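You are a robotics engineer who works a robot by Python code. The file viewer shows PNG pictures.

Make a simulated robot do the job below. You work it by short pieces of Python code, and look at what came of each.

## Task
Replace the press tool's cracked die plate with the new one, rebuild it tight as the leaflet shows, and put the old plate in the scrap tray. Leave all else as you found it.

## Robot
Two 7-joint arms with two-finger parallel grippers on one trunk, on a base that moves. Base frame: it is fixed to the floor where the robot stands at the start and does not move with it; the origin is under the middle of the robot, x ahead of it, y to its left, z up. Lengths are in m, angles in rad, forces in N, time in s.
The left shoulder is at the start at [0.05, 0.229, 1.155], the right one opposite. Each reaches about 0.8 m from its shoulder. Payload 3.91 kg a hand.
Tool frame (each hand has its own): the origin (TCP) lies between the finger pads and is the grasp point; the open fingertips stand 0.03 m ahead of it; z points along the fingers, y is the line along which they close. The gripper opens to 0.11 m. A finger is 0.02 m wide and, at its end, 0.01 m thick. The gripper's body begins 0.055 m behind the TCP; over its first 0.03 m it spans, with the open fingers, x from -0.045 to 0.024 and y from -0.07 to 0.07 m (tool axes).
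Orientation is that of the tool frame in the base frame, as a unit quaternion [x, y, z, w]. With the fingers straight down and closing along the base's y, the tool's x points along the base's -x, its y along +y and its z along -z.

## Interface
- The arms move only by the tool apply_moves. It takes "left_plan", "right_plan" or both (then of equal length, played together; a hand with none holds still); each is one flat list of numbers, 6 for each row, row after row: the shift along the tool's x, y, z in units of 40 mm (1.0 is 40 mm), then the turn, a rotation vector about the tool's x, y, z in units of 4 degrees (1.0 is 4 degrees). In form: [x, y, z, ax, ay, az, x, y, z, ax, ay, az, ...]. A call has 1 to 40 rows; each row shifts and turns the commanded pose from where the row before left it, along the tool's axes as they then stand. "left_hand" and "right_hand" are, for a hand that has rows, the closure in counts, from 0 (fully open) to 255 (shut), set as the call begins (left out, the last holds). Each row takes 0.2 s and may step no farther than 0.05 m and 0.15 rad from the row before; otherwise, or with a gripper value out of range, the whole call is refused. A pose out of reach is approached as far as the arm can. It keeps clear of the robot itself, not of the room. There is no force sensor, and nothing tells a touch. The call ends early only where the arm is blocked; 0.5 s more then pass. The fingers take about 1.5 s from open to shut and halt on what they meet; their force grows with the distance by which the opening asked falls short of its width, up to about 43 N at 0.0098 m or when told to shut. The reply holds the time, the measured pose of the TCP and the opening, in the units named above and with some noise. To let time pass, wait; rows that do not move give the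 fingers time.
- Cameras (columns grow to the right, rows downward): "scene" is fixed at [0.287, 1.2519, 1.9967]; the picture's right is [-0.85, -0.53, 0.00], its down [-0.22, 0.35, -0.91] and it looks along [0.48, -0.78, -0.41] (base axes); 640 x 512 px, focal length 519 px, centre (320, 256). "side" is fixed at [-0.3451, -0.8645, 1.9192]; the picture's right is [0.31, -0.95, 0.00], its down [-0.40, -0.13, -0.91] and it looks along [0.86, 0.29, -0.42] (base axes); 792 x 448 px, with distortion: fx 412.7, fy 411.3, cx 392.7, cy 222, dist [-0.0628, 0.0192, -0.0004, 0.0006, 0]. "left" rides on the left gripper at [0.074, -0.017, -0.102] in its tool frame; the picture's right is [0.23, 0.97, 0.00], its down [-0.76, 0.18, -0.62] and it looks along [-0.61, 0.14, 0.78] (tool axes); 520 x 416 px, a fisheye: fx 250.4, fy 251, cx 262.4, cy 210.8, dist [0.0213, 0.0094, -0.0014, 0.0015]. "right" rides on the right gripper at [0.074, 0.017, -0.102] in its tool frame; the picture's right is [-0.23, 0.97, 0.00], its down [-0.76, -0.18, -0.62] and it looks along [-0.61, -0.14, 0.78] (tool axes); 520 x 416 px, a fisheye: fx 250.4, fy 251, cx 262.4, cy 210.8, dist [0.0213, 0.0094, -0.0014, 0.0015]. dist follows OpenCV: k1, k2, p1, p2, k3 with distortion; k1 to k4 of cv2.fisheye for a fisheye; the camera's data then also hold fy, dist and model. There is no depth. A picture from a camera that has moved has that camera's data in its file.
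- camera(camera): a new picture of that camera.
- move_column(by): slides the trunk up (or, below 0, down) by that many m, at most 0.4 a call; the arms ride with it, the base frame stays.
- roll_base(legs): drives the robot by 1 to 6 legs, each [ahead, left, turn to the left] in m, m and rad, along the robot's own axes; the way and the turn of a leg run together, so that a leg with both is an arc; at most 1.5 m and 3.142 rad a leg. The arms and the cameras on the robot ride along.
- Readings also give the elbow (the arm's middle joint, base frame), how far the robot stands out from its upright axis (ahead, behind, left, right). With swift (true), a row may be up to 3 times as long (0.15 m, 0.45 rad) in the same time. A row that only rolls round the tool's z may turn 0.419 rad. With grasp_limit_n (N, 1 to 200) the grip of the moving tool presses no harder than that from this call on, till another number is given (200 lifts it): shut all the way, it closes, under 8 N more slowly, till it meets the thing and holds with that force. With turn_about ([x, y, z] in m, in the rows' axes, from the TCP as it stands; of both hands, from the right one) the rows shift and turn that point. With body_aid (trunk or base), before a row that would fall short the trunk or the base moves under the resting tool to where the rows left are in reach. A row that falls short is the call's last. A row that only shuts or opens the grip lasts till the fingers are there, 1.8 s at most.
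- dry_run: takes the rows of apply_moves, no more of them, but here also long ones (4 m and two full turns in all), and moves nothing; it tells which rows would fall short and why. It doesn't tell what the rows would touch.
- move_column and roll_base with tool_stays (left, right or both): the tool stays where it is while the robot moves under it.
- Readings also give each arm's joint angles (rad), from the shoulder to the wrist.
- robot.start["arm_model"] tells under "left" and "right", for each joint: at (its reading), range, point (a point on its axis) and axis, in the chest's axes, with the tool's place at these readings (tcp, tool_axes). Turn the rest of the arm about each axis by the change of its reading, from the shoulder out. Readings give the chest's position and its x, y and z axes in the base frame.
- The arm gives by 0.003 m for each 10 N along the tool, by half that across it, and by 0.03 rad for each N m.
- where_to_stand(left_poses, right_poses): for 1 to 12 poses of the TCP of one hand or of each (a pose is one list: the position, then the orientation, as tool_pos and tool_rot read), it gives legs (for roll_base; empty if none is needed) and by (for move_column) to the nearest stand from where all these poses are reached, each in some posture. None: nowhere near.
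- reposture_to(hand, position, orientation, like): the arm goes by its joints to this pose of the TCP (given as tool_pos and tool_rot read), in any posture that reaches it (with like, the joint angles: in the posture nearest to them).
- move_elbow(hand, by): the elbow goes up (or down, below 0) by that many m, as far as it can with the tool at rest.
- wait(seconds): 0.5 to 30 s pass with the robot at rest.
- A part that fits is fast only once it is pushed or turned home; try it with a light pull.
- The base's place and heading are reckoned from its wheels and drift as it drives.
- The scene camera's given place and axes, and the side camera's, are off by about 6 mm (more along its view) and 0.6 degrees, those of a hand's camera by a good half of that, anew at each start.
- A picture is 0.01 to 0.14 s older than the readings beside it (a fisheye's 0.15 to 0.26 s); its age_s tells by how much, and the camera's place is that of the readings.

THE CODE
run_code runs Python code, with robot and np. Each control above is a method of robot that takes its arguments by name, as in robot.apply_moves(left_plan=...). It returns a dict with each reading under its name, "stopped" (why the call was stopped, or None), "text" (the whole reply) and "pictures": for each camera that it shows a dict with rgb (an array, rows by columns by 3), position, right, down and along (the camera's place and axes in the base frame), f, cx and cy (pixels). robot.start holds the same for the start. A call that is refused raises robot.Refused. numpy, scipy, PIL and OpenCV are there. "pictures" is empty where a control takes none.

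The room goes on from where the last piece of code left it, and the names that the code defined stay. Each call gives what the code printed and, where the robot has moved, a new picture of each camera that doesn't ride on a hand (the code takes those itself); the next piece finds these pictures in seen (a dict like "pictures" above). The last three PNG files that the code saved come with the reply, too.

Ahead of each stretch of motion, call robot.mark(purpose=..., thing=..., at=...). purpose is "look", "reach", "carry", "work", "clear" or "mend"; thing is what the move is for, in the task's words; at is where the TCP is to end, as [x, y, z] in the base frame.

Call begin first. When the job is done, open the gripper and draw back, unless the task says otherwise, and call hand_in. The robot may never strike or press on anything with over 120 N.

Request:
begin()

```text
The code runs in /workdir/runs/start0.
time: 0.0
left_tool_pos: [0.3958, 0.1293, 1.0149]
left_tool_rot: [0.0, 1.0, 0.0, 0.0]
left_opening: 0.1101
left_joint angles: [1.47, 0.67, -1.285, 1.998, -1.552, 1.806, -1.822]
left_elbow: [0.3054, 0.4054, 1.1345]
right_tool_pos: [0.3623, -0.2036, 1.052]
right_tool_rot: [0.0, 1.0, 0.0, 0.0]
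right_opening: 0.11
right_joint angles: [1.321, 0.862, -0.96, 2.147, -1.478, 2.011, -1.888]
right_elbow: [0.2601, -0.4547, 1.1151]
trunk travel left (down, up): [-0.375, 0.128]
robot x, y, heading: [-0.0031, -0.0024, -0.001]
stands out: [0.441, 0.295, 0.472, 0.523]
chest position: [0.0012, 0.0003, 1.1551]
chest axes: [[1.0, 0.0, 0.0], [0.0, 1.0, 0.0], [0.0, 0.0, 1.0]]
at 0 s; pictures: scene, side
```

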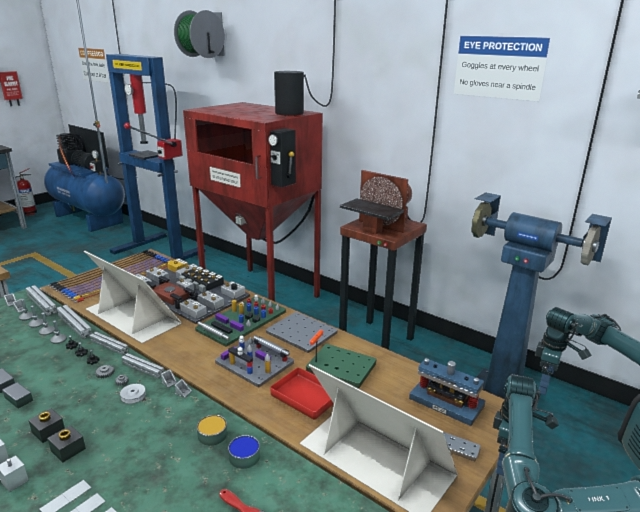

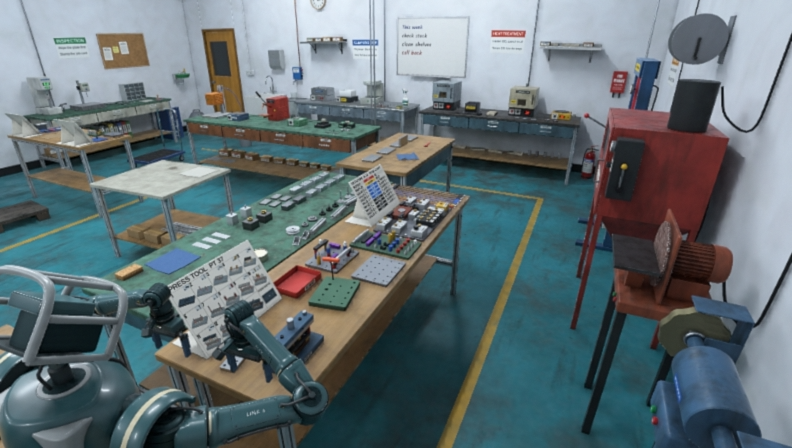

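```python
from PIL import Image
import cv2, json
print(robot.start.keys())
for k,v in robot.start.items():
    if k not in('pictures','text'): print(k,v)
P={}
for c in ['scene','side','left','right']:
    r=robot.camera(camera=c)
    P[c]=r['pictures'][c]
    print(c,{k:v for k,v in P[c].items() if k!='rgb'})
def save(a,name,box=None,s=1):
    im=Image.fromarray(a)
    if box: im=im.crop(box)
    im=im.resize((int(im.width*s),int(im.height*s)),Image.LANCZOS)
    im.save(name)
save(P['left']['rgb'],'l.png',s=2)
save(P['right']['rgb'],'r.png',s=2)
save(P['side']['rgb'],'s.png',(140,220,420,400),4)
```

```text
dict_keys(['stopped', 'text', 'time', 'left_tool_pos', 'left_tool_rot', 'left_opening', 'left_joint angles', 'left_elbow', 'right_tool_pos', 'right_tool_rot', 'right_opening', 'right_joint angles', 'right_elbow', 'trunk travel left (down, up)', 'robot x, y, heading', 'stands out', 'chest position', 'chest axes', 'pictures', 'arm_model'])
stopped None
time 0.0
left_tool_pos [0.3958, 0.1293, 1.0149]
left_tool_rot [0.0, 1.0, 0.0, 0.0]
left_opening 0.1101
left_joint angles [1.47, 0.67, -1.285, 1.998, -1.552, 1.806, -1.822]
left_elbow [0.3054, 0.4054, 1.1345]
right_tool_pos [0.3623, -0.2036, 1.052]
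right_tool_rot [0.0, 1.0, 0.0, 0.0]
right_opening 0.11
right_joint angles [1.321, 0.862, -0.96, 2.147, -1.478, 2.011, -1.888]
right_elbow [0.2601, -0.4547, 1.1151]
trunk travel left (down, up) [-0.375, 0.128]
robot x, y, heading [-0.0031, -0.0024, -0.001]
stands out [0.441, 0.295, 0.472, 0.523]
chest position [0.0012, 0.0003, 1.1551]
chest axes [[1.0, 0.0, 0.0], [0.0, 1.0, 0.0], [0.0, 0.0, 1.0]]
arm_model {'left': {'at': [1.46922, 0.66951, -1.28526, 1.99823, -1.55125, 1.80589, -1.82195], 'range': [[-1.15192, 2.96706], [-0.40143, 2.56563], [-2.56563, 2.56563], [0.03491, 2.51327], [-2.86234, 2.86234], [-2.00713, 2.00713], [-3.00197, 3.00197]], 'point': [[0.05, 0.1646, 0.0], [0.05, 0.229, 0.0], [0.1225, 0.2867, -0.0074], [0.3042, 0.4063, -0.0202], [0.3468, 0.321, 0.0025], [0.3961, 0.1288, 0.05], [0.3961, 0.1288, -0.005]], 'axis': [[0.0, -1.0, 0.0], [0.1014, 0.0, 0.9948], [-0.7801, -0.6206, 0.0795], [0.0766, -0.2208, -0.9723], [-0.2417, 0.942, -0.233], [0.9686, 0.2485, -0.0002], [0.0002, 0.0001, 1.0]], 'slides': [False, False, False, False, False, False, False], 'tcp': [0.3961, 0.1288, -0.14], 'tool_axes': [[-1.0, 0.0, 0.0002], [0.0, 1.0, -0.0001], [-0.0002, -0.0001, -1.0]]}, 'right': {'at': [1.32087, 0.86272, -0.95941, 2.14588, -1.47794, 2.00992, -1.88775], 'range': [[-1.15192, 2.96706], [-0.40143, 2.56563], [-2.56563, 2.56563], [0.03491, 2.51327], [-2.86234, 2.86234], [-2.00713, 2.00713], [-3.00197, 3.00197]], 'point': [[0.05, -0.1646, 0.0], [0.05, -0.229, 0.0], [0.1086, -0.2996, -0.015], [0.2602, -0.4538, -0.0418], [0.306, -0.3782, 0.0007], [0.3635, -0.2028, 0.0874], [0.3635, -0.2028, 0.0324]], 'axis': [[0.0, -1.0, 0.0], [-0.2474, 0.0, -0.9689], [0.6302, -0.7596, -0.1609], [-0.2199, -0.3733, 0.9013], [0.2821, 0.8601, 0.425], [-0.9502, 0.3116, 0.0001], [-0.0002, -0.0001, -1.0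]], 'slides': [False, False, False, False, False, False, False], 'tcp': [0.3635, -0.2028, -0.1026], 'tool_axes': [[-1.0, -0.0001, 0.0002], [-0.0001, 1.0, -0.0001], [-0.0002, -0.0001, -1.0]]}}
scene {'position': array([0.287 , 1.2519, 1.9967]), 'right': array([-0.851 , -0.5251,  0.    ]), 'down': array([-0.2159,  0.35  , -0.9115]), 'along': array([ 0.4786, -0.7757, -0.4112]), 'f': 518.7, 'cx': 320.0, 'cy': 256.0, 'age_s': 0.093}
side {'position': array([-0.3451, -0.8645,  1.9192]), 'right': array([ 0.3136, -0.9495,  0.    ]), 'down': array([-0.395 , -0.1305, -0.9094]), 'along': array([ 0.8635,  0.2852, -0.416 ]), 'f': 412.7, 'cx': 392.7, 'cy': 222.0, 'fy': 411.3, 'dist': array([-0.0628,  0.0192, -0.0004,  0.0006,  0.    ]), 'model': 'radial', 'age_s': 0.075}
left {'position': array([0.3212, 0.1111, 1.1178]), 'right': array([-2.260e-01,  9.741e-01,  1.000e-04]), 'down': array([0.762 , 0.1768, 0.6229]), 'along': array([ 0.6067,  0.1408, -0.7823]), 'f': 250.4, 'cx': 262.4, 'cy': 210.8, 'fy': 251.0, 'dist': array([ 0.0213,  0.0094, -0.0014,  0.0015]), 'model': 'fisheye', 'age_s': 0.223}
right {'position': array([ 0.2881, -0.1858,  1.1566]), 'right': array([2.257e-01, 9.742e-01, 3.000e-04]), 'down': array([ 0.7621, -0.1768,  0.6228]), 'along': array([ 0.6068, -0.1403, -0.7823]), 'f': 250.4, 'cx': 262.4, 'cy': 210.8, 'fy': 251.0, 'dist': array([ 0.0213,  0.0094, -0.0014,  0.0015]), 'model': 'fisheye', 'age_s': 0.164}
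at 0 s; pictures: l.png, r.png, s.png
```

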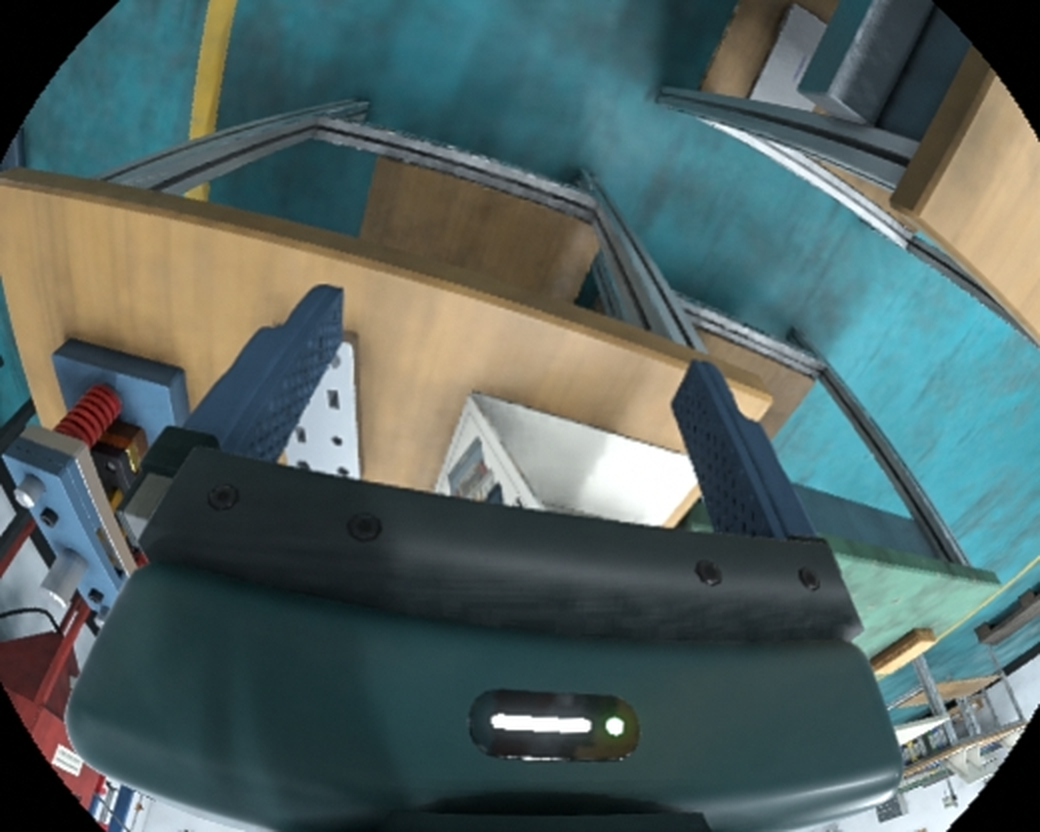

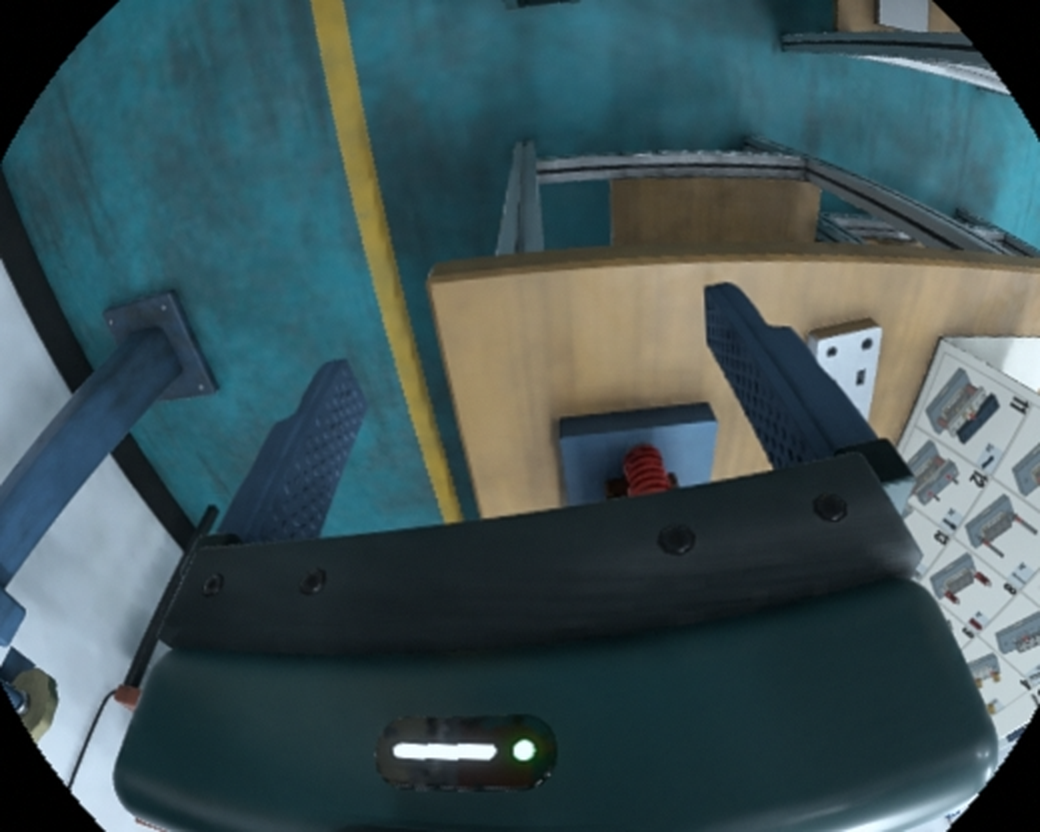

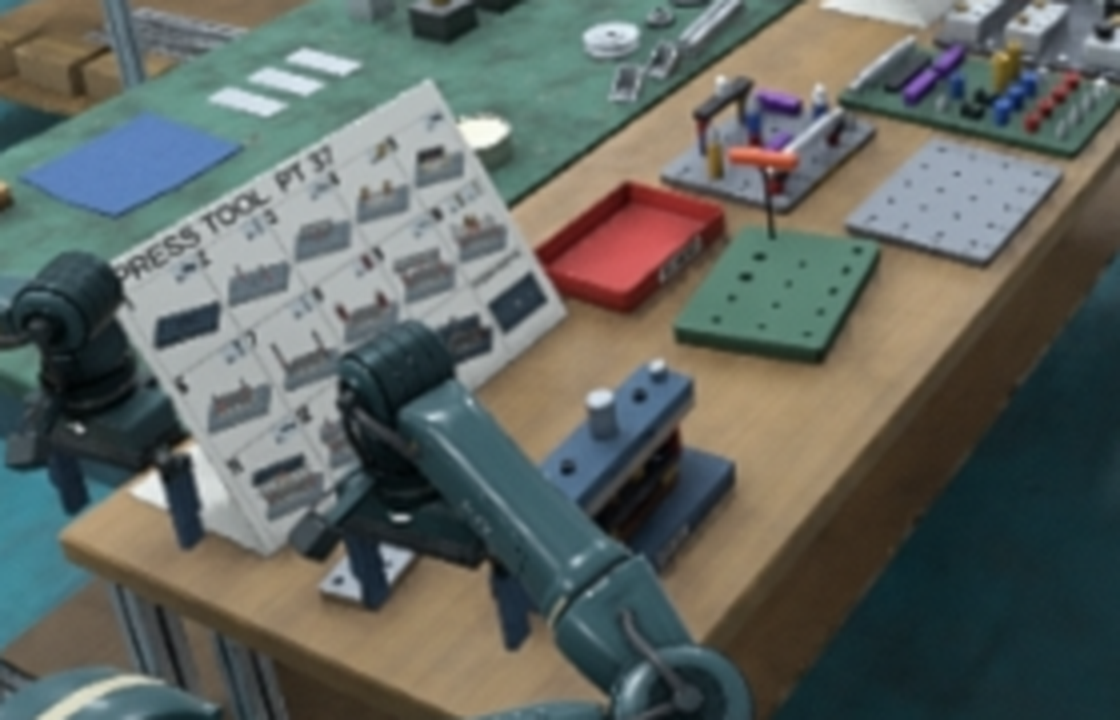

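```python
save(P['scene']['rgb'],'a.png',(380,330,520,480),7)
save(P['scene']['rgb'],'b.png',(200,290,400,440),6)
```

```text
at 0 s; pictures: a.png, b.png
```

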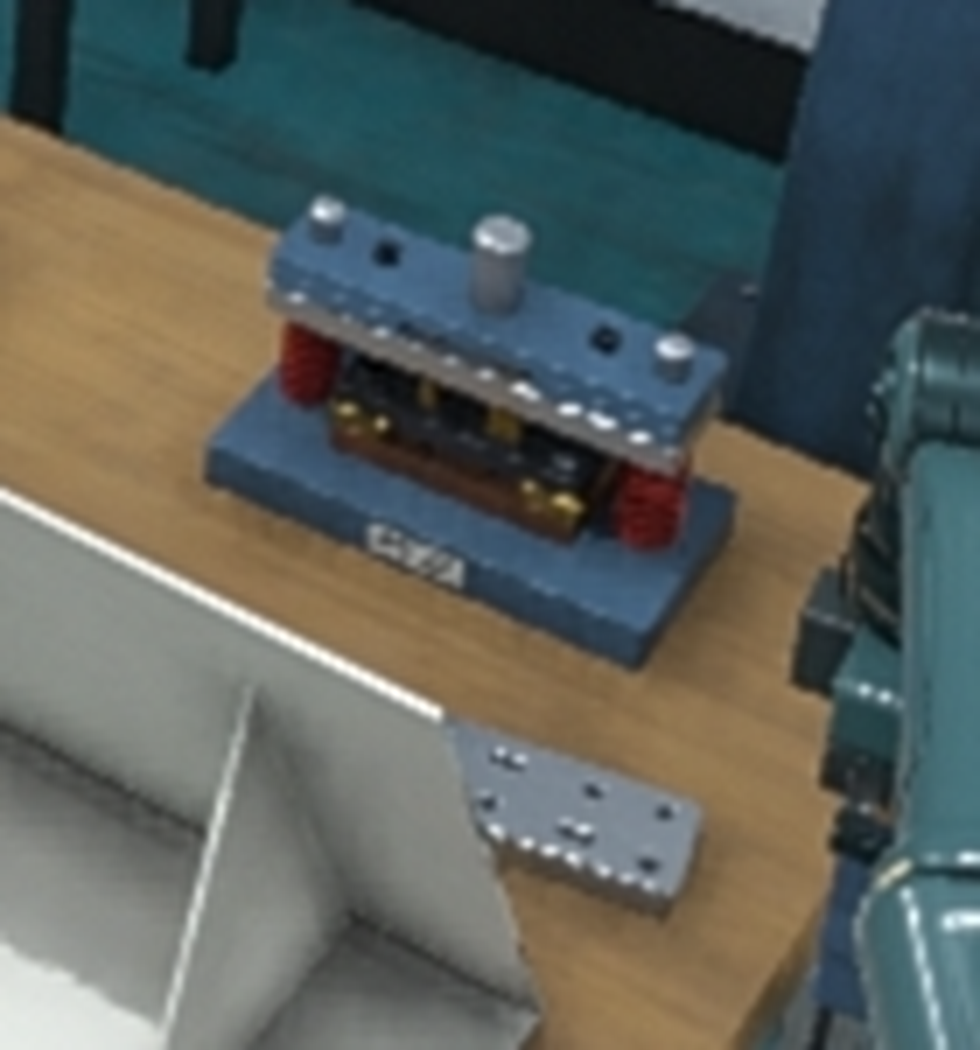

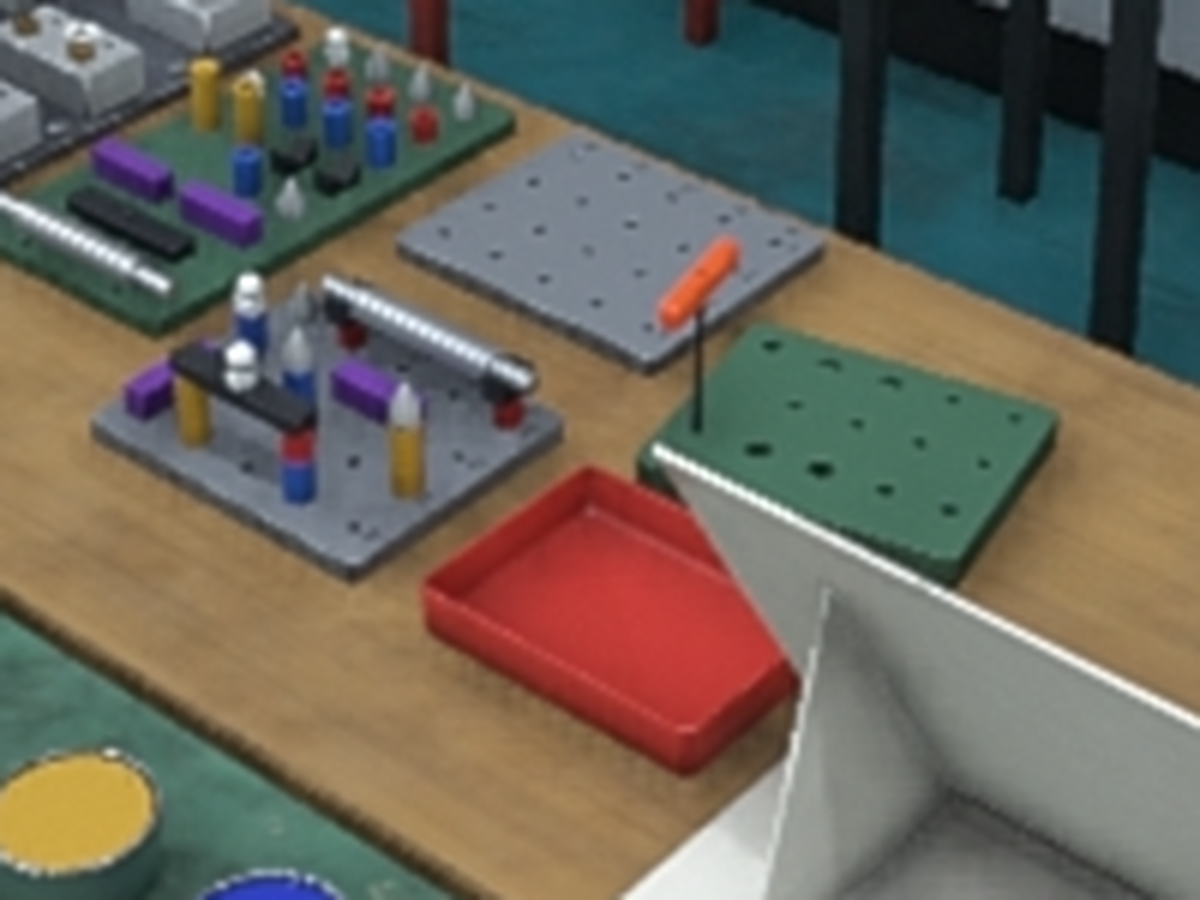

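```python
from scipy.spatial.transform import Rotation as Rot
from scipy.optimize import least_squares
np.set_printoptions(precision=4,suppress=True,linewidth=150)
def KM(c): return np.array([[c['f'],0,c['cx']],[0,c.get('fy',c['f']),c['cy']],[0,0,1.]])
def RC(c):
    M=np.array([c['right'],c['down'],c['along']]).T
    u,s,vt=np.linalg.svd(M); return u@vt
def ray(c,uv):
    p=np.array(uv,float).reshape(-1,1,2)
    m=c.get('model')
    if m=='fisheye': n=cv2.fisheye.undistortPoints(p,KM(c),np.array(c['dist']).reshape(4,1))
    elif m=='radial': n=cv2.undistortPoints(p,KM(c),np.array(c['dist']))
    else: n=cv2.undistortPoints(p,KM(c),None)
    n=n.reshape(-1,2); d=np.c_[n,np.ones(len(n))]@RC(c).T
    d/=np.linalg.norm(d,axis=1)[:,None]
    return d[0] if np.ndim(uv)==1 else d
def proj(c,X):
    X1=np.atleast_2d(np.array(X,float)); q=(X1-c['position'])@RC(c)
    m=c.get('model'); K=KM(c)
    if m=='fisheye':
        r=np.hypot(q[:,0],q[:,1]); th=np.arctan2(r,q[:,2]); k=c['dist']
        td=th*(1+k[0]*th**2+k[1]*th**4+k[2]*th**6+k[3]*th**8)
        n=q[:,:2]*(td/np.maximum(r,1e-12))[:,None]
    else:
        n=q[:,:2]/q[:,2:]
        if m=='radial':
            k1,k2,p1,p2,k3=c['dist']; x,y=n.T; r2=x*x+y*y; f=1+k1*r2+k2*r2**2+k3*r2**3
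            n=np.c_[x*f+2*p1*x*y+p2*(r2+2*x*x),y*f+p1*(r2+2*y*y)+2*p2*x*y]
    uv=np.c_[K[0,0]*n[:,0]+K[0,2],K[1,1]*n[:,1]+K[1,2]]
    return uv[0] if np.ndim(X)==1 else uv
def tri(obs):
    A=np.zeros((3,3));b=np.zeros(3)
    for c,uv in obs:
        d=ray(c,uv);M=np.eye(3)-np.outer(d,d);A+=M;b+=M@c['position']
    X=np.linalg.solve(A,b)
    return X,np.array([np.linalg.norm(proj(c,X)-uv) for c,uv in obs])
def onz(c,uv,z):
    d=ray(c,uv);return c['position']+d*(z-c['position'][2])/d[2]
sc,sd=P['scene'],P['side']
A=lambda x,y:(380+x/7-.5,330+y/7-.5)
B=lambda x,y:(200+x/6-.5,290+y/6-.5)
S=lambda x,y:(140+x/4-.5,220+y/4-.5)
for n,a,b in [('shank',A(500,235),S(600,398)),('pillar far',A(327,210),S(657,367)),('keytop',B(700,282),S(764,157)),('keybase',B(697,430),S(772,237)),('rack c1',B(1057,412),S(822,350)),('rack c2',B(755,325),S(880,245)),('tray c',B(425,585),S(628,183)),('tray c2',B(588,468),S(724,208)),('newplate c',A(675,890),S(322,590)),('leaf top far',B(655,450),S(430,80)),('base far right',A(275,378),S(735,465))]:
    print(n,*tri([(sc,a),(sd,b)]))
print('bench corner',onz(sd,S(62,540),0.85),onz(P['right'],(215,138),0.85),onz(P['left'],(385,200),.85))
```

```text
shank [ 0.6562 -0.1459  0.9976] [1.2361 1.1117]
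pillar far [ 0.7406 -0.1539  0.9743] [0.9881 0.8729]
keytop [ 1.1251 -0.0769  0.9773] [1.2678 0.9828]
keybase [ 1.1283 -0.0782  0.8683] [1.0609 0.8213]
rack c1 [ 0.9542 -0.2202  0.8603] [1.008 0.876]
rack c2 [ 1.1613 -0.2015  0.8622] [0.9854 0.8115]
tray c [1.172  0.1383 0.8779] [0.7945 0.5385]
tray c2 [ 1.1565 -0.0016  0.8771] [1.0352 0.7635]
newplate c [0.4962 0.0576 0.8545] [0.3971 0.3201]
leaf top far [0.9561 0.2313 1.1103] [0.9931 0.6494]
base far right [ 0.7776 -0.2015  0.8347] [2.5648 2.2902]
bench corner [0.4712 0.3341 0.85  ] [ 0.3933 -0.2739  0.85  ] [0.4703 0.3252 0.85  ]
at 0 s; pictures: none, as the robot has not moved
```

```python
def ortho(c,o,ex,ey,w,h,res,rgb=None):
    o,ex,ey=map(lambda v:np.array(v,float),(o,ex,ey))
    W,H=int(round(w/res)),int(round(h/res))
    u,v=np.meshgrid(np.arange(W)*res,np.arange(H)*res)
    X=o+u.reshape(-1,1)*ex+v.reshape(-1,1)*ey
    uv=proj(c,X).astype(np.float32).reshape(H,W,2)
    return cv2.remap(c['rgb'] if rgb is None else rgb,uv[...,0],uv[...,1],cv2.INTER_CUBIC)
def top(c,x0,x1,y0,y1,z,res,step=None):
    im=ortho(c,[x0,y1,z],[1,0,0],[0,-1,0],x1-x0,y1-y0,res).copy()
    if step:
        for x in np.arange(np.ceil(x0/step)*step,x1,step):
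            u=int(round((x-x0)/res));cv2.line(im,(u,0),(u,12),(255,255,0),1);cv2.putText(im,'%.3g'%x,(u+2,22),0,.4,(255,255,0),1)
            for y in np.arange(np.ceil(y0/step)*step,y1,step):
                v=int(round((y1-y)/res));cv2.drawMarker(im,(u,v),(255,255,0),cv2.MARKER_CROSS,5,1)
        for y in np.arange(np.ceil(y0/step)*step,y1,step):
            v=int(round((y1-y)/res));cv2.putText(im,'%.3g'%(y+1e-9 if abs(y)>1e-6 else 0),(2,v-2),0,.4,(255,255,0),1)
    return im
save(top(sc,.3,1.6,-.5,.5,.84,.0012,.1),'a.png')
save(top(sd,.3,1.6,-.5,.5,.84,.0012,.1),'b.png')
save(top(sd,-.5,2.6,-2,.5,0,.003,.25),'c.png')
```

```text
at 0 s; pictures: a.png, b.png, c.png
```

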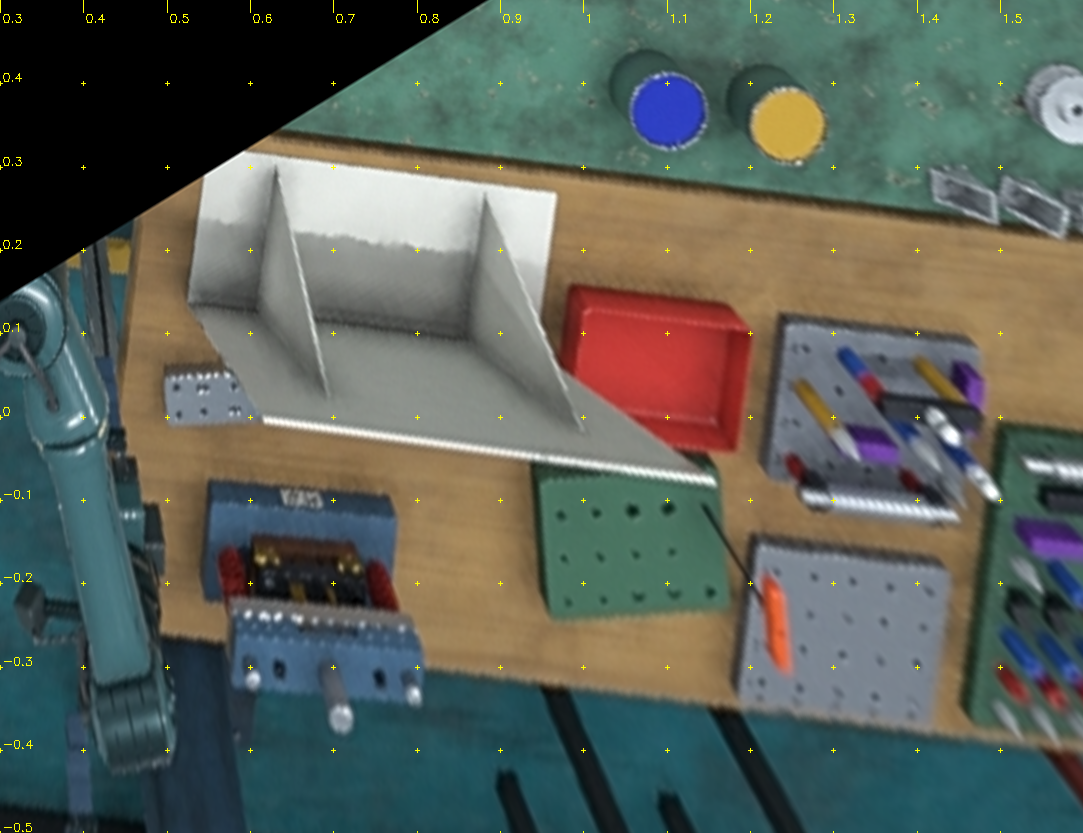

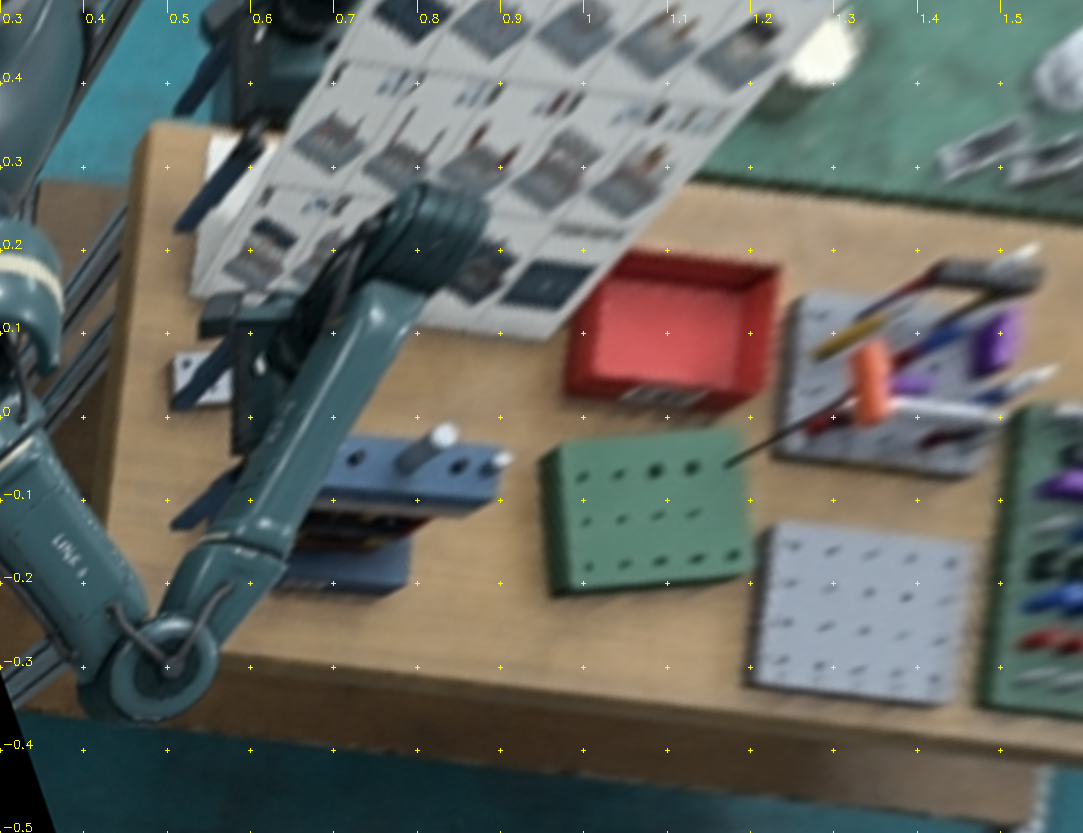

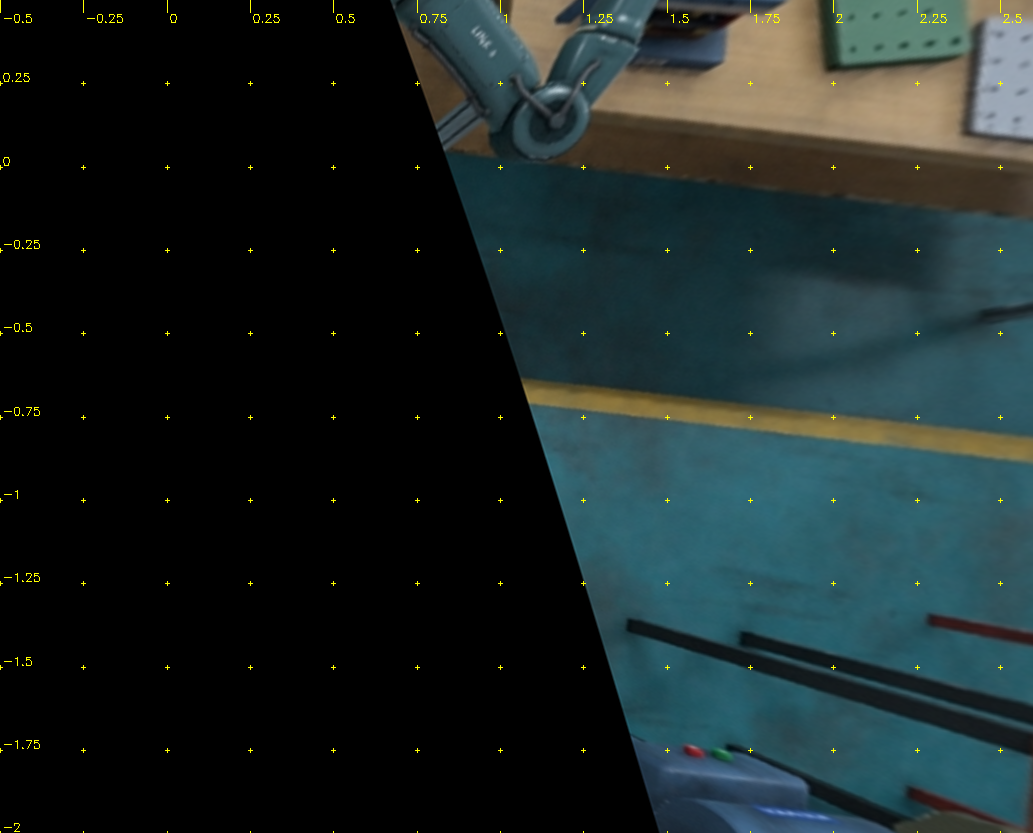

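```python
def avg(cam,n=6):
    L=[robot.camera(camera=cam)['pictures'][cam] for i in range(n)]
    c=dict(L[0]); c['rgb']=np.mean([l['rgb'] for l in L],0).round().astype(np.uint8)
    for k in('position','right','down','along'): c[k]=np.mean([l[k] for l in L],0)
    return c
sc=avg('scene');sd=avg('side')
save(sc['rgb'],'a.png',(320,150,640,512),3)
save(sd['rgb'],'b.png',(540,190,792,448),4)
for n,a,b in [('red btn',(517,259),(654,409)),('green btn',(526,262),(656,418)),('wheel',(481,217),(695,336)),('sander corner',(340,227),(616,303))]:
    print(n,*tri([(sc,a),(sd,b)]))
print('ped',[onz(P['right'],(x/2,y/2),0) for x,y in[(105,310),(170,292),(217,392)]])
print('sander legs',onz(sc,(345,335),0),onz(sc,(385,350),0),onz(sd,(587,388),0))
print('bench leg',onz(P['right'],(525/2,143/2),0),onz(P['left'],(365/2,103/2),0), tri([(P['right'],(525/2,143/2)),(P['left'],(365/2,103/2))]))
print('bench corner',tri([(P['right'],(430/2,280/2)),(P['left'],(0,185/2))]))
print(robot.camera(camera='side')['time'] if 'time' in robot.camera(camera='side') else robot.camera(camera='side').keys())
```

```text
red btn [ 0.7046 -1.3372  0.8993] [2.5118 4.2863]
green btn [ 0.6619 -1.332   0.9001] [3.6222 6.2996]
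wheel [ 0.9418 -1.4779  1.0317] [0.8804 1.4635]
sander corner [ 1.7536 -1.4396  0.7206] [15.2248 18.3161]
ped [array([ 0.4512, -1.5778,  0.    ]), array([ 0.4915, -1.2801,  0.    ]), array([ 0.8467, -1.3207,  0.    ])]
sander legs [ 1.7562 -1.4624  0.    ] [ 1.44   -1.4434  0.    ] [ 1.7195 -1.4113 -0.    ]
bench leg [ 0.4258 -0.2168  0.    ] [ 0.4259 -0.2122  0.    ] (array([ 0.4277, -0.2173, -0.0176]), array([0.03  , 0.0312]))
bench corner (array([ 0.4061, -0.2808,  0.8305]), array([2.1633, 1.9892]))
dict_keys(['stopped', 'text', 'taken', 'pictures'])
at 0 s; pictures: a.png, b.png
```

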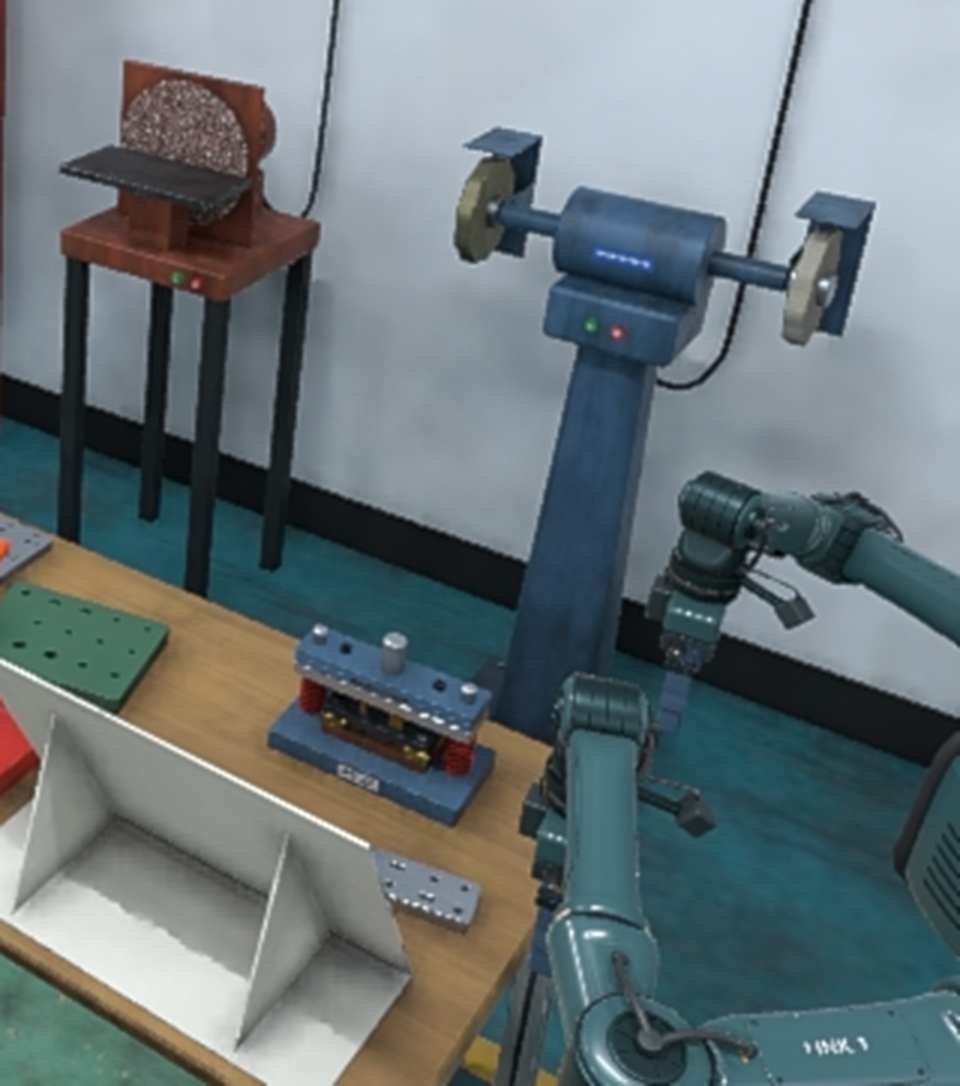

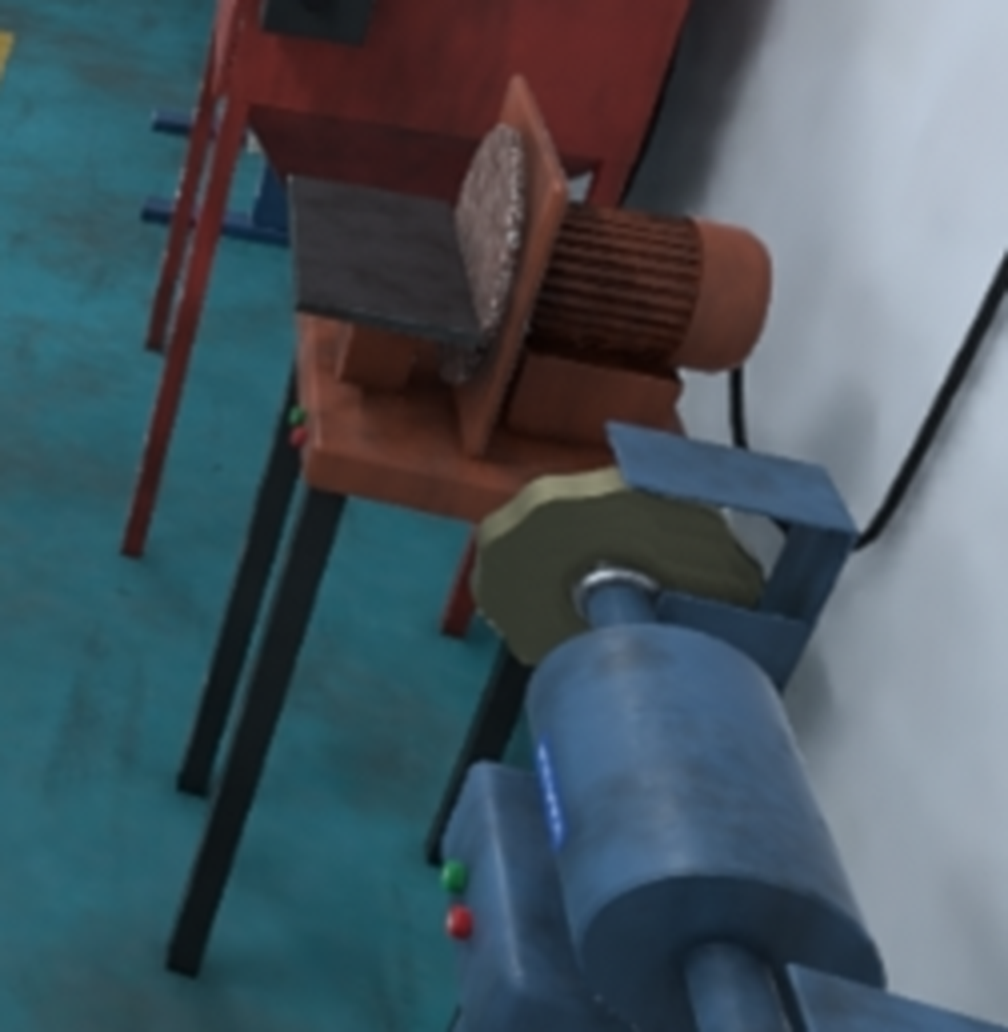

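```python
AM=robot.start['arm_model']
def fk(h,q,full=False):
    m=AM[h];R=np.eye(3);t=np.zeros(3);pts=[];axs=[]
    for i in range(7):
        p=np.array(m['point'][i]);a=np.array(m['axis'][i]);a=a/np.linalg.norm(a)
        pts.append(R@p+t);axs.append(R@a)
        Ri=Rot.from_rotvec(a*(q[i]-m['at'][i])).as_matrix()
        t=R@(p-Ri@p)+t;R=R@Ri
    X=R@np.array(m['tcp'])+t; T=R@np.array(m['tool_axes']).T
    return (X,T,np.array(pts),np.array(axs)) if full else (X,T)
for h in AM:
    p=np.array(AM[h]['point']);print(h,np.linalg.norm(np.diff(p,axis=0),axis=1))
    q=np.array(AM[h]['at']);q[3]=0.035;X,T,pts,_=fk(h,q,True);print('max wrist',np.linalg.norm(pts[5]-pts[1]))
for z in(0,.1,.2,.3):print(z,onz(P['right'],(270,4),z))
def Rdown(yaw,tilt=0):  # fingers down, tool -x pointing along heading yaw; tilt>0 leans the fingers ahead
    return (Rot.from_euler('z',yaw)*Rot.from_euler('y',np.pi-tilt)).as_matrix()
def pose(p,R): return list(map(float,p))+list(map(float,Rot.from_matrix(R).as_quat()))
r=robot.where_to_stand(right_poses=[pose([.66,-.145,1.05],Rdown(1.57)),pose([1.128,-.078,1.05],Rdown(1.57)),pose([.66,-.145,.87],Rdown(1.57)),pose([1.05,-.14,.87],Rdown(1.57))])
print(r['text'])
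save(top(P['right'],-.6,1,-1.7,.3,0,.002,.2),'a.png')
```

```text
left [0.0644 0.093  0.2179 0.098  0.204  0.055 ]
max wrist 0.6105075833753241
right [0.0644 0.093  0.2179 0.0981 0.2039 0.055 ]
max wrist 0.6104932599898899
0 [ 0.1396 -0.119   0.    ]
0.1 [ 0.1524 -0.1248  0.1   ]
0.2 [ 0.1653 -0.1306  0.2   ]
0.3 [ 0.1781 -0.1363  0.3   ]
legs: [[0.675, -0.525, 0.0], [0.0, 0.0, 1.571]]
by: 0.0
at 0 s; pictures: scene, side, a.png
```

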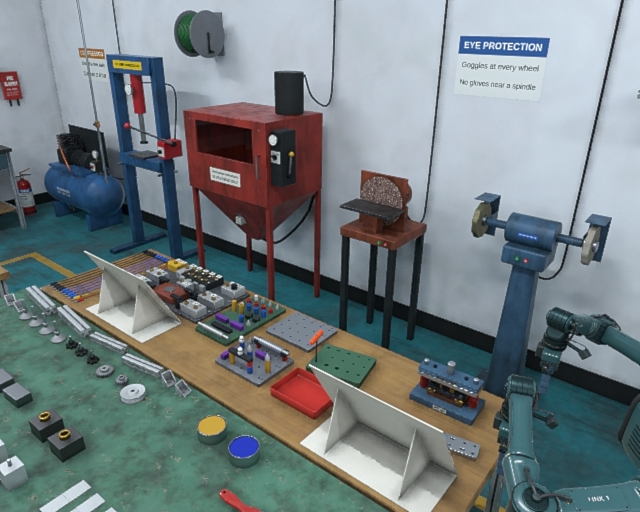

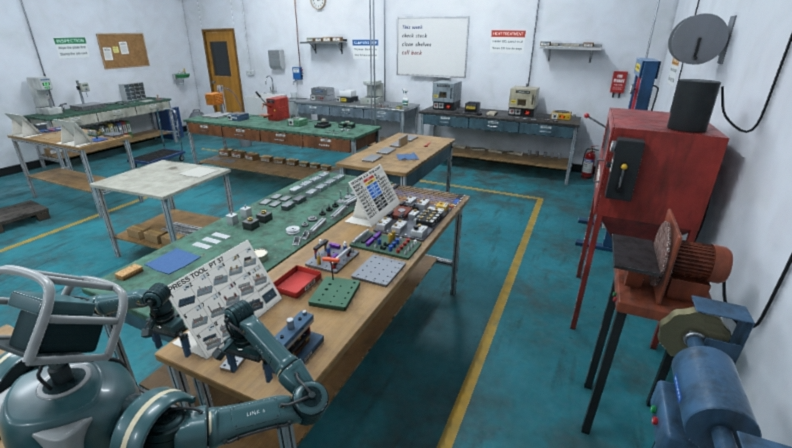

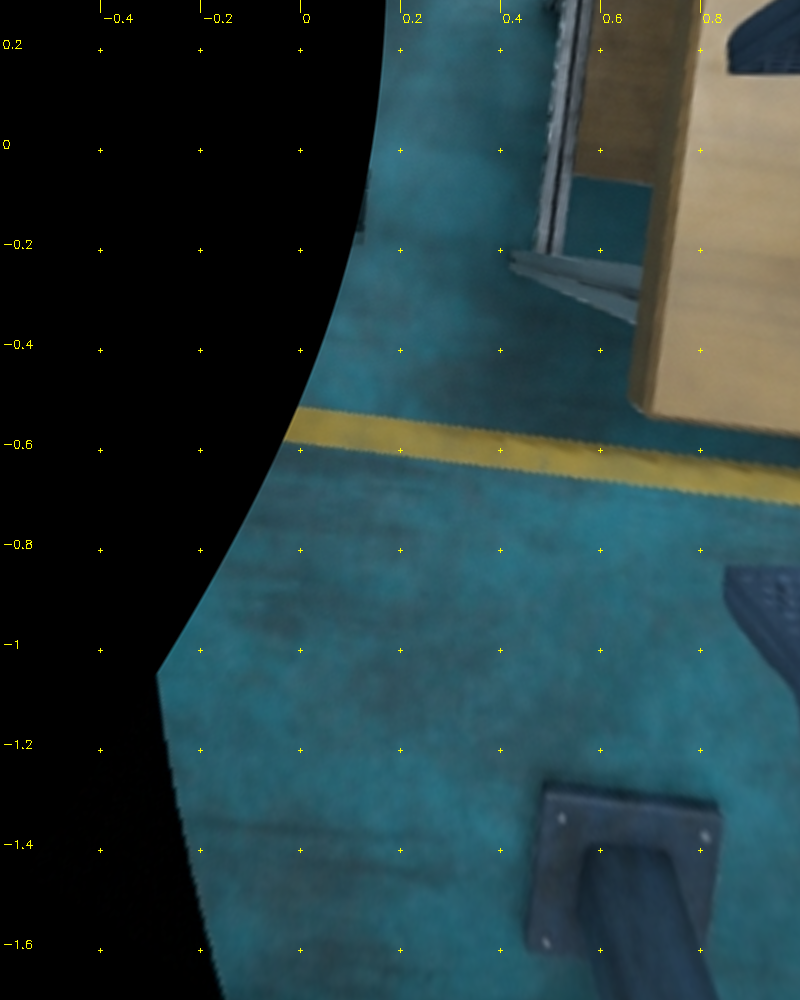

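```python
robot.mark(purpose="reach",thing="press tool (drive to the bench's long side)",at=[0.60,-0.17,1.135])
r=robot.move_column(by=0.12)
r=robot.roll_base(legs=[[0,-0.26,0],[0,-0.38*1.46,1.46]])
print(r['text'])
L1=avg('left',3);R1=avg('right',3)
save(L1['rgb'],'l.png',s=2);save(R1['rgb'],'r.png',s=2)
```

```text
time: 10.0
left_tool_pos: [0.2631, -0.2249, 1.1347]
left_tool_rot: [-0.656, 0.754, 0.0, 0.0]
left_opening: 0.1101
left_joint angles: [1.475, 0.67, -1.288, 1.997, -1.546, 1.805, -1.822]
left_elbow: [-0.0235, -0.2787, 1.2568]
right_tool_pos: [0.5873, -0.3015, 1.172]
right_tool_rot: [-0.657, 0.753, 0.0, 0.0]
right_opening: 0.11
right_joint angles: [1.326, 0.862, -0.96, 2.145, -1.473, 2.011, -1.887]
right_elbow: [0.8223, -0.4398, 1.2299]
trunk travel left (down, up): [-0.494, 0.009]
robot x, y, heading: [0.3313, -0.633, 1.432]
stands out: [0.441, 0.295, 0.472, 0.523]
chest position: [0.3373, -0.6339, 1.2734]
chest axes: [[0.1371, 0.9906, -0.0003], [-0.9906, 0.1371, -0.0002], [-0.0002, 0.0003, 1.0]]
cut short: leg 2
at 10 s; pictures: scene, side, l.png, r.png
```

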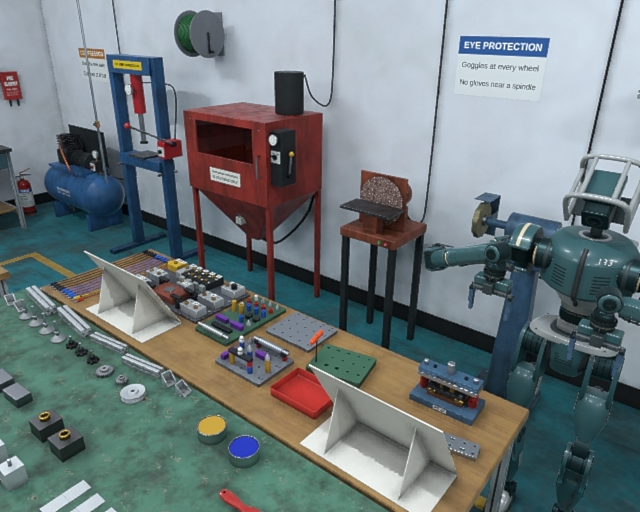

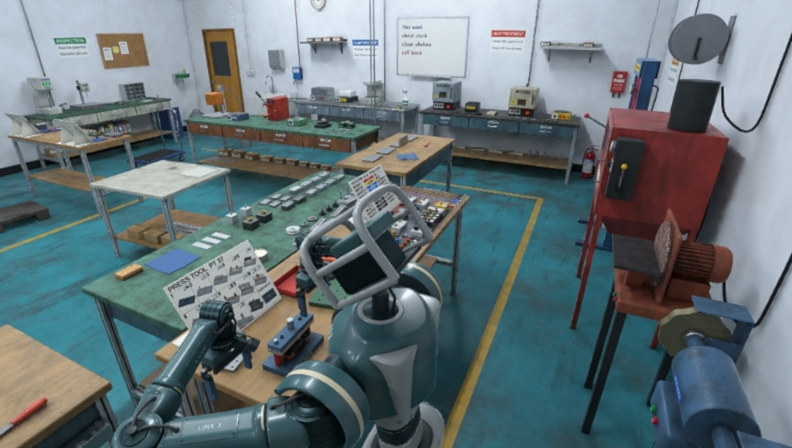

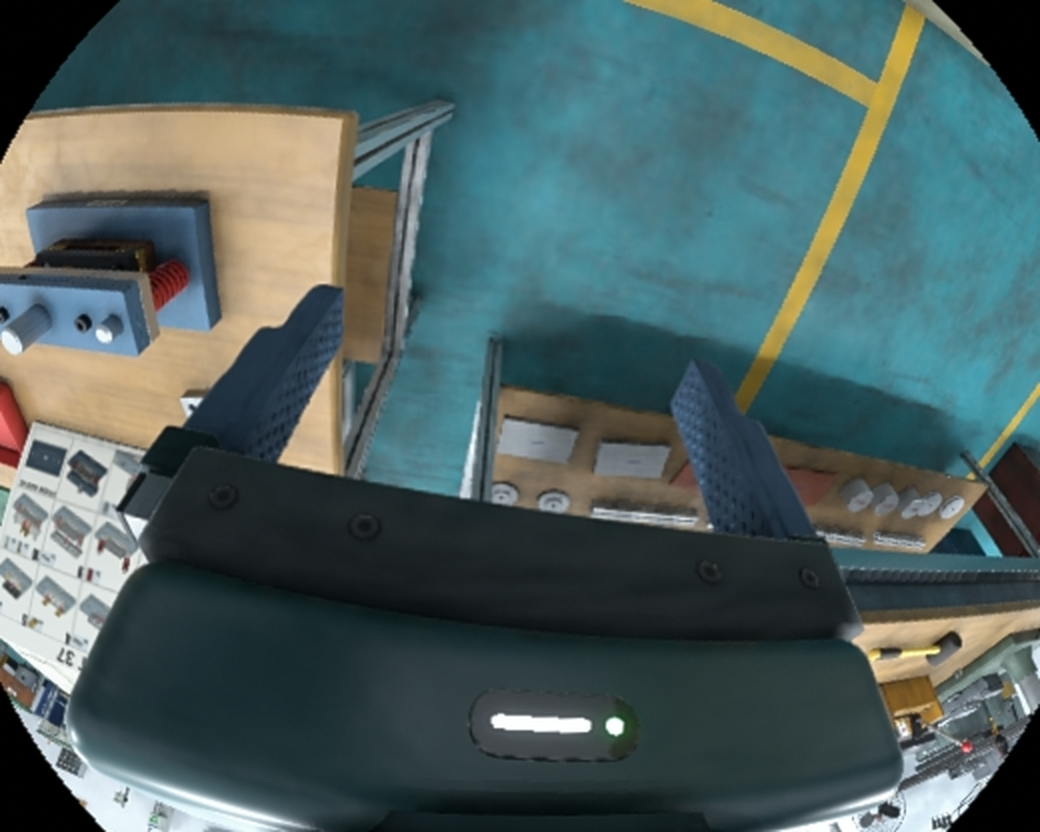

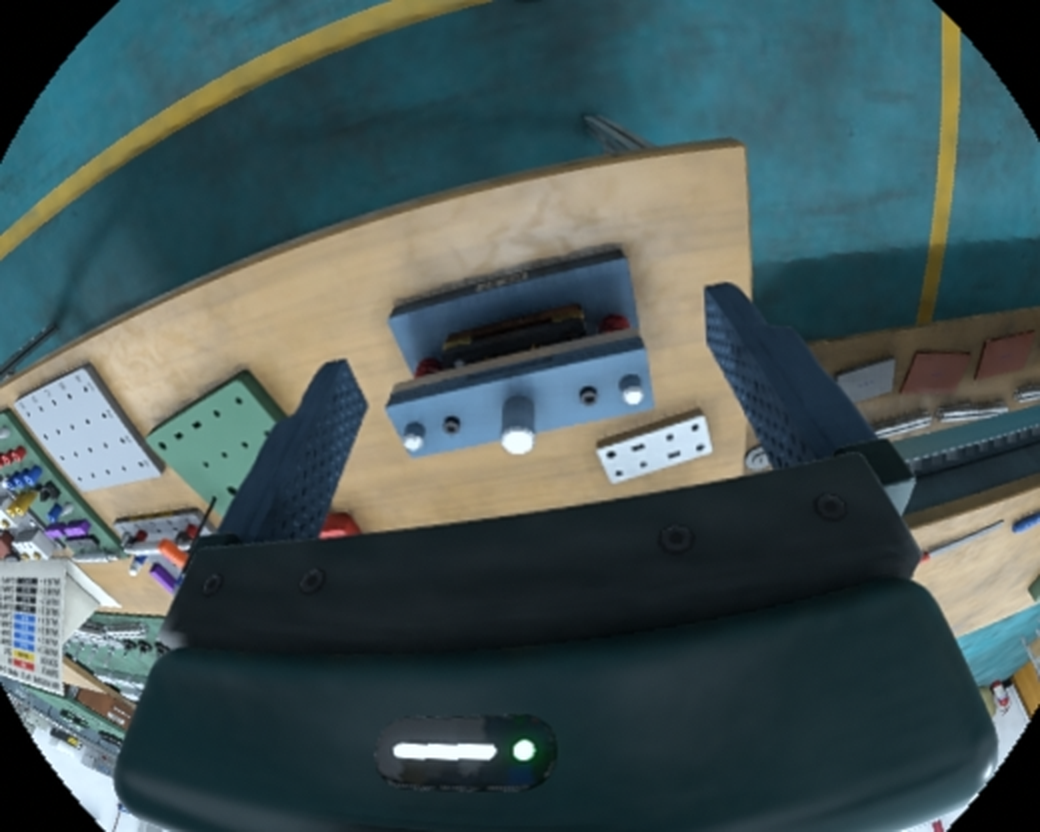

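```python
print(r['stopped'])
sc1=avg('scene',8);sd1=avg('side',12)
save(sc1['rgb'],'a.png',(400,200,640,512),3)
save(sd1['rgb'],'b.png',(150,230,350,390),6)
save(R1['rgb'][::-1,::-1].copy(),'c.png',(140,160,350,310),6)
```

```text
None
at 10 s; pictures: a.png, b.png, c.png
```

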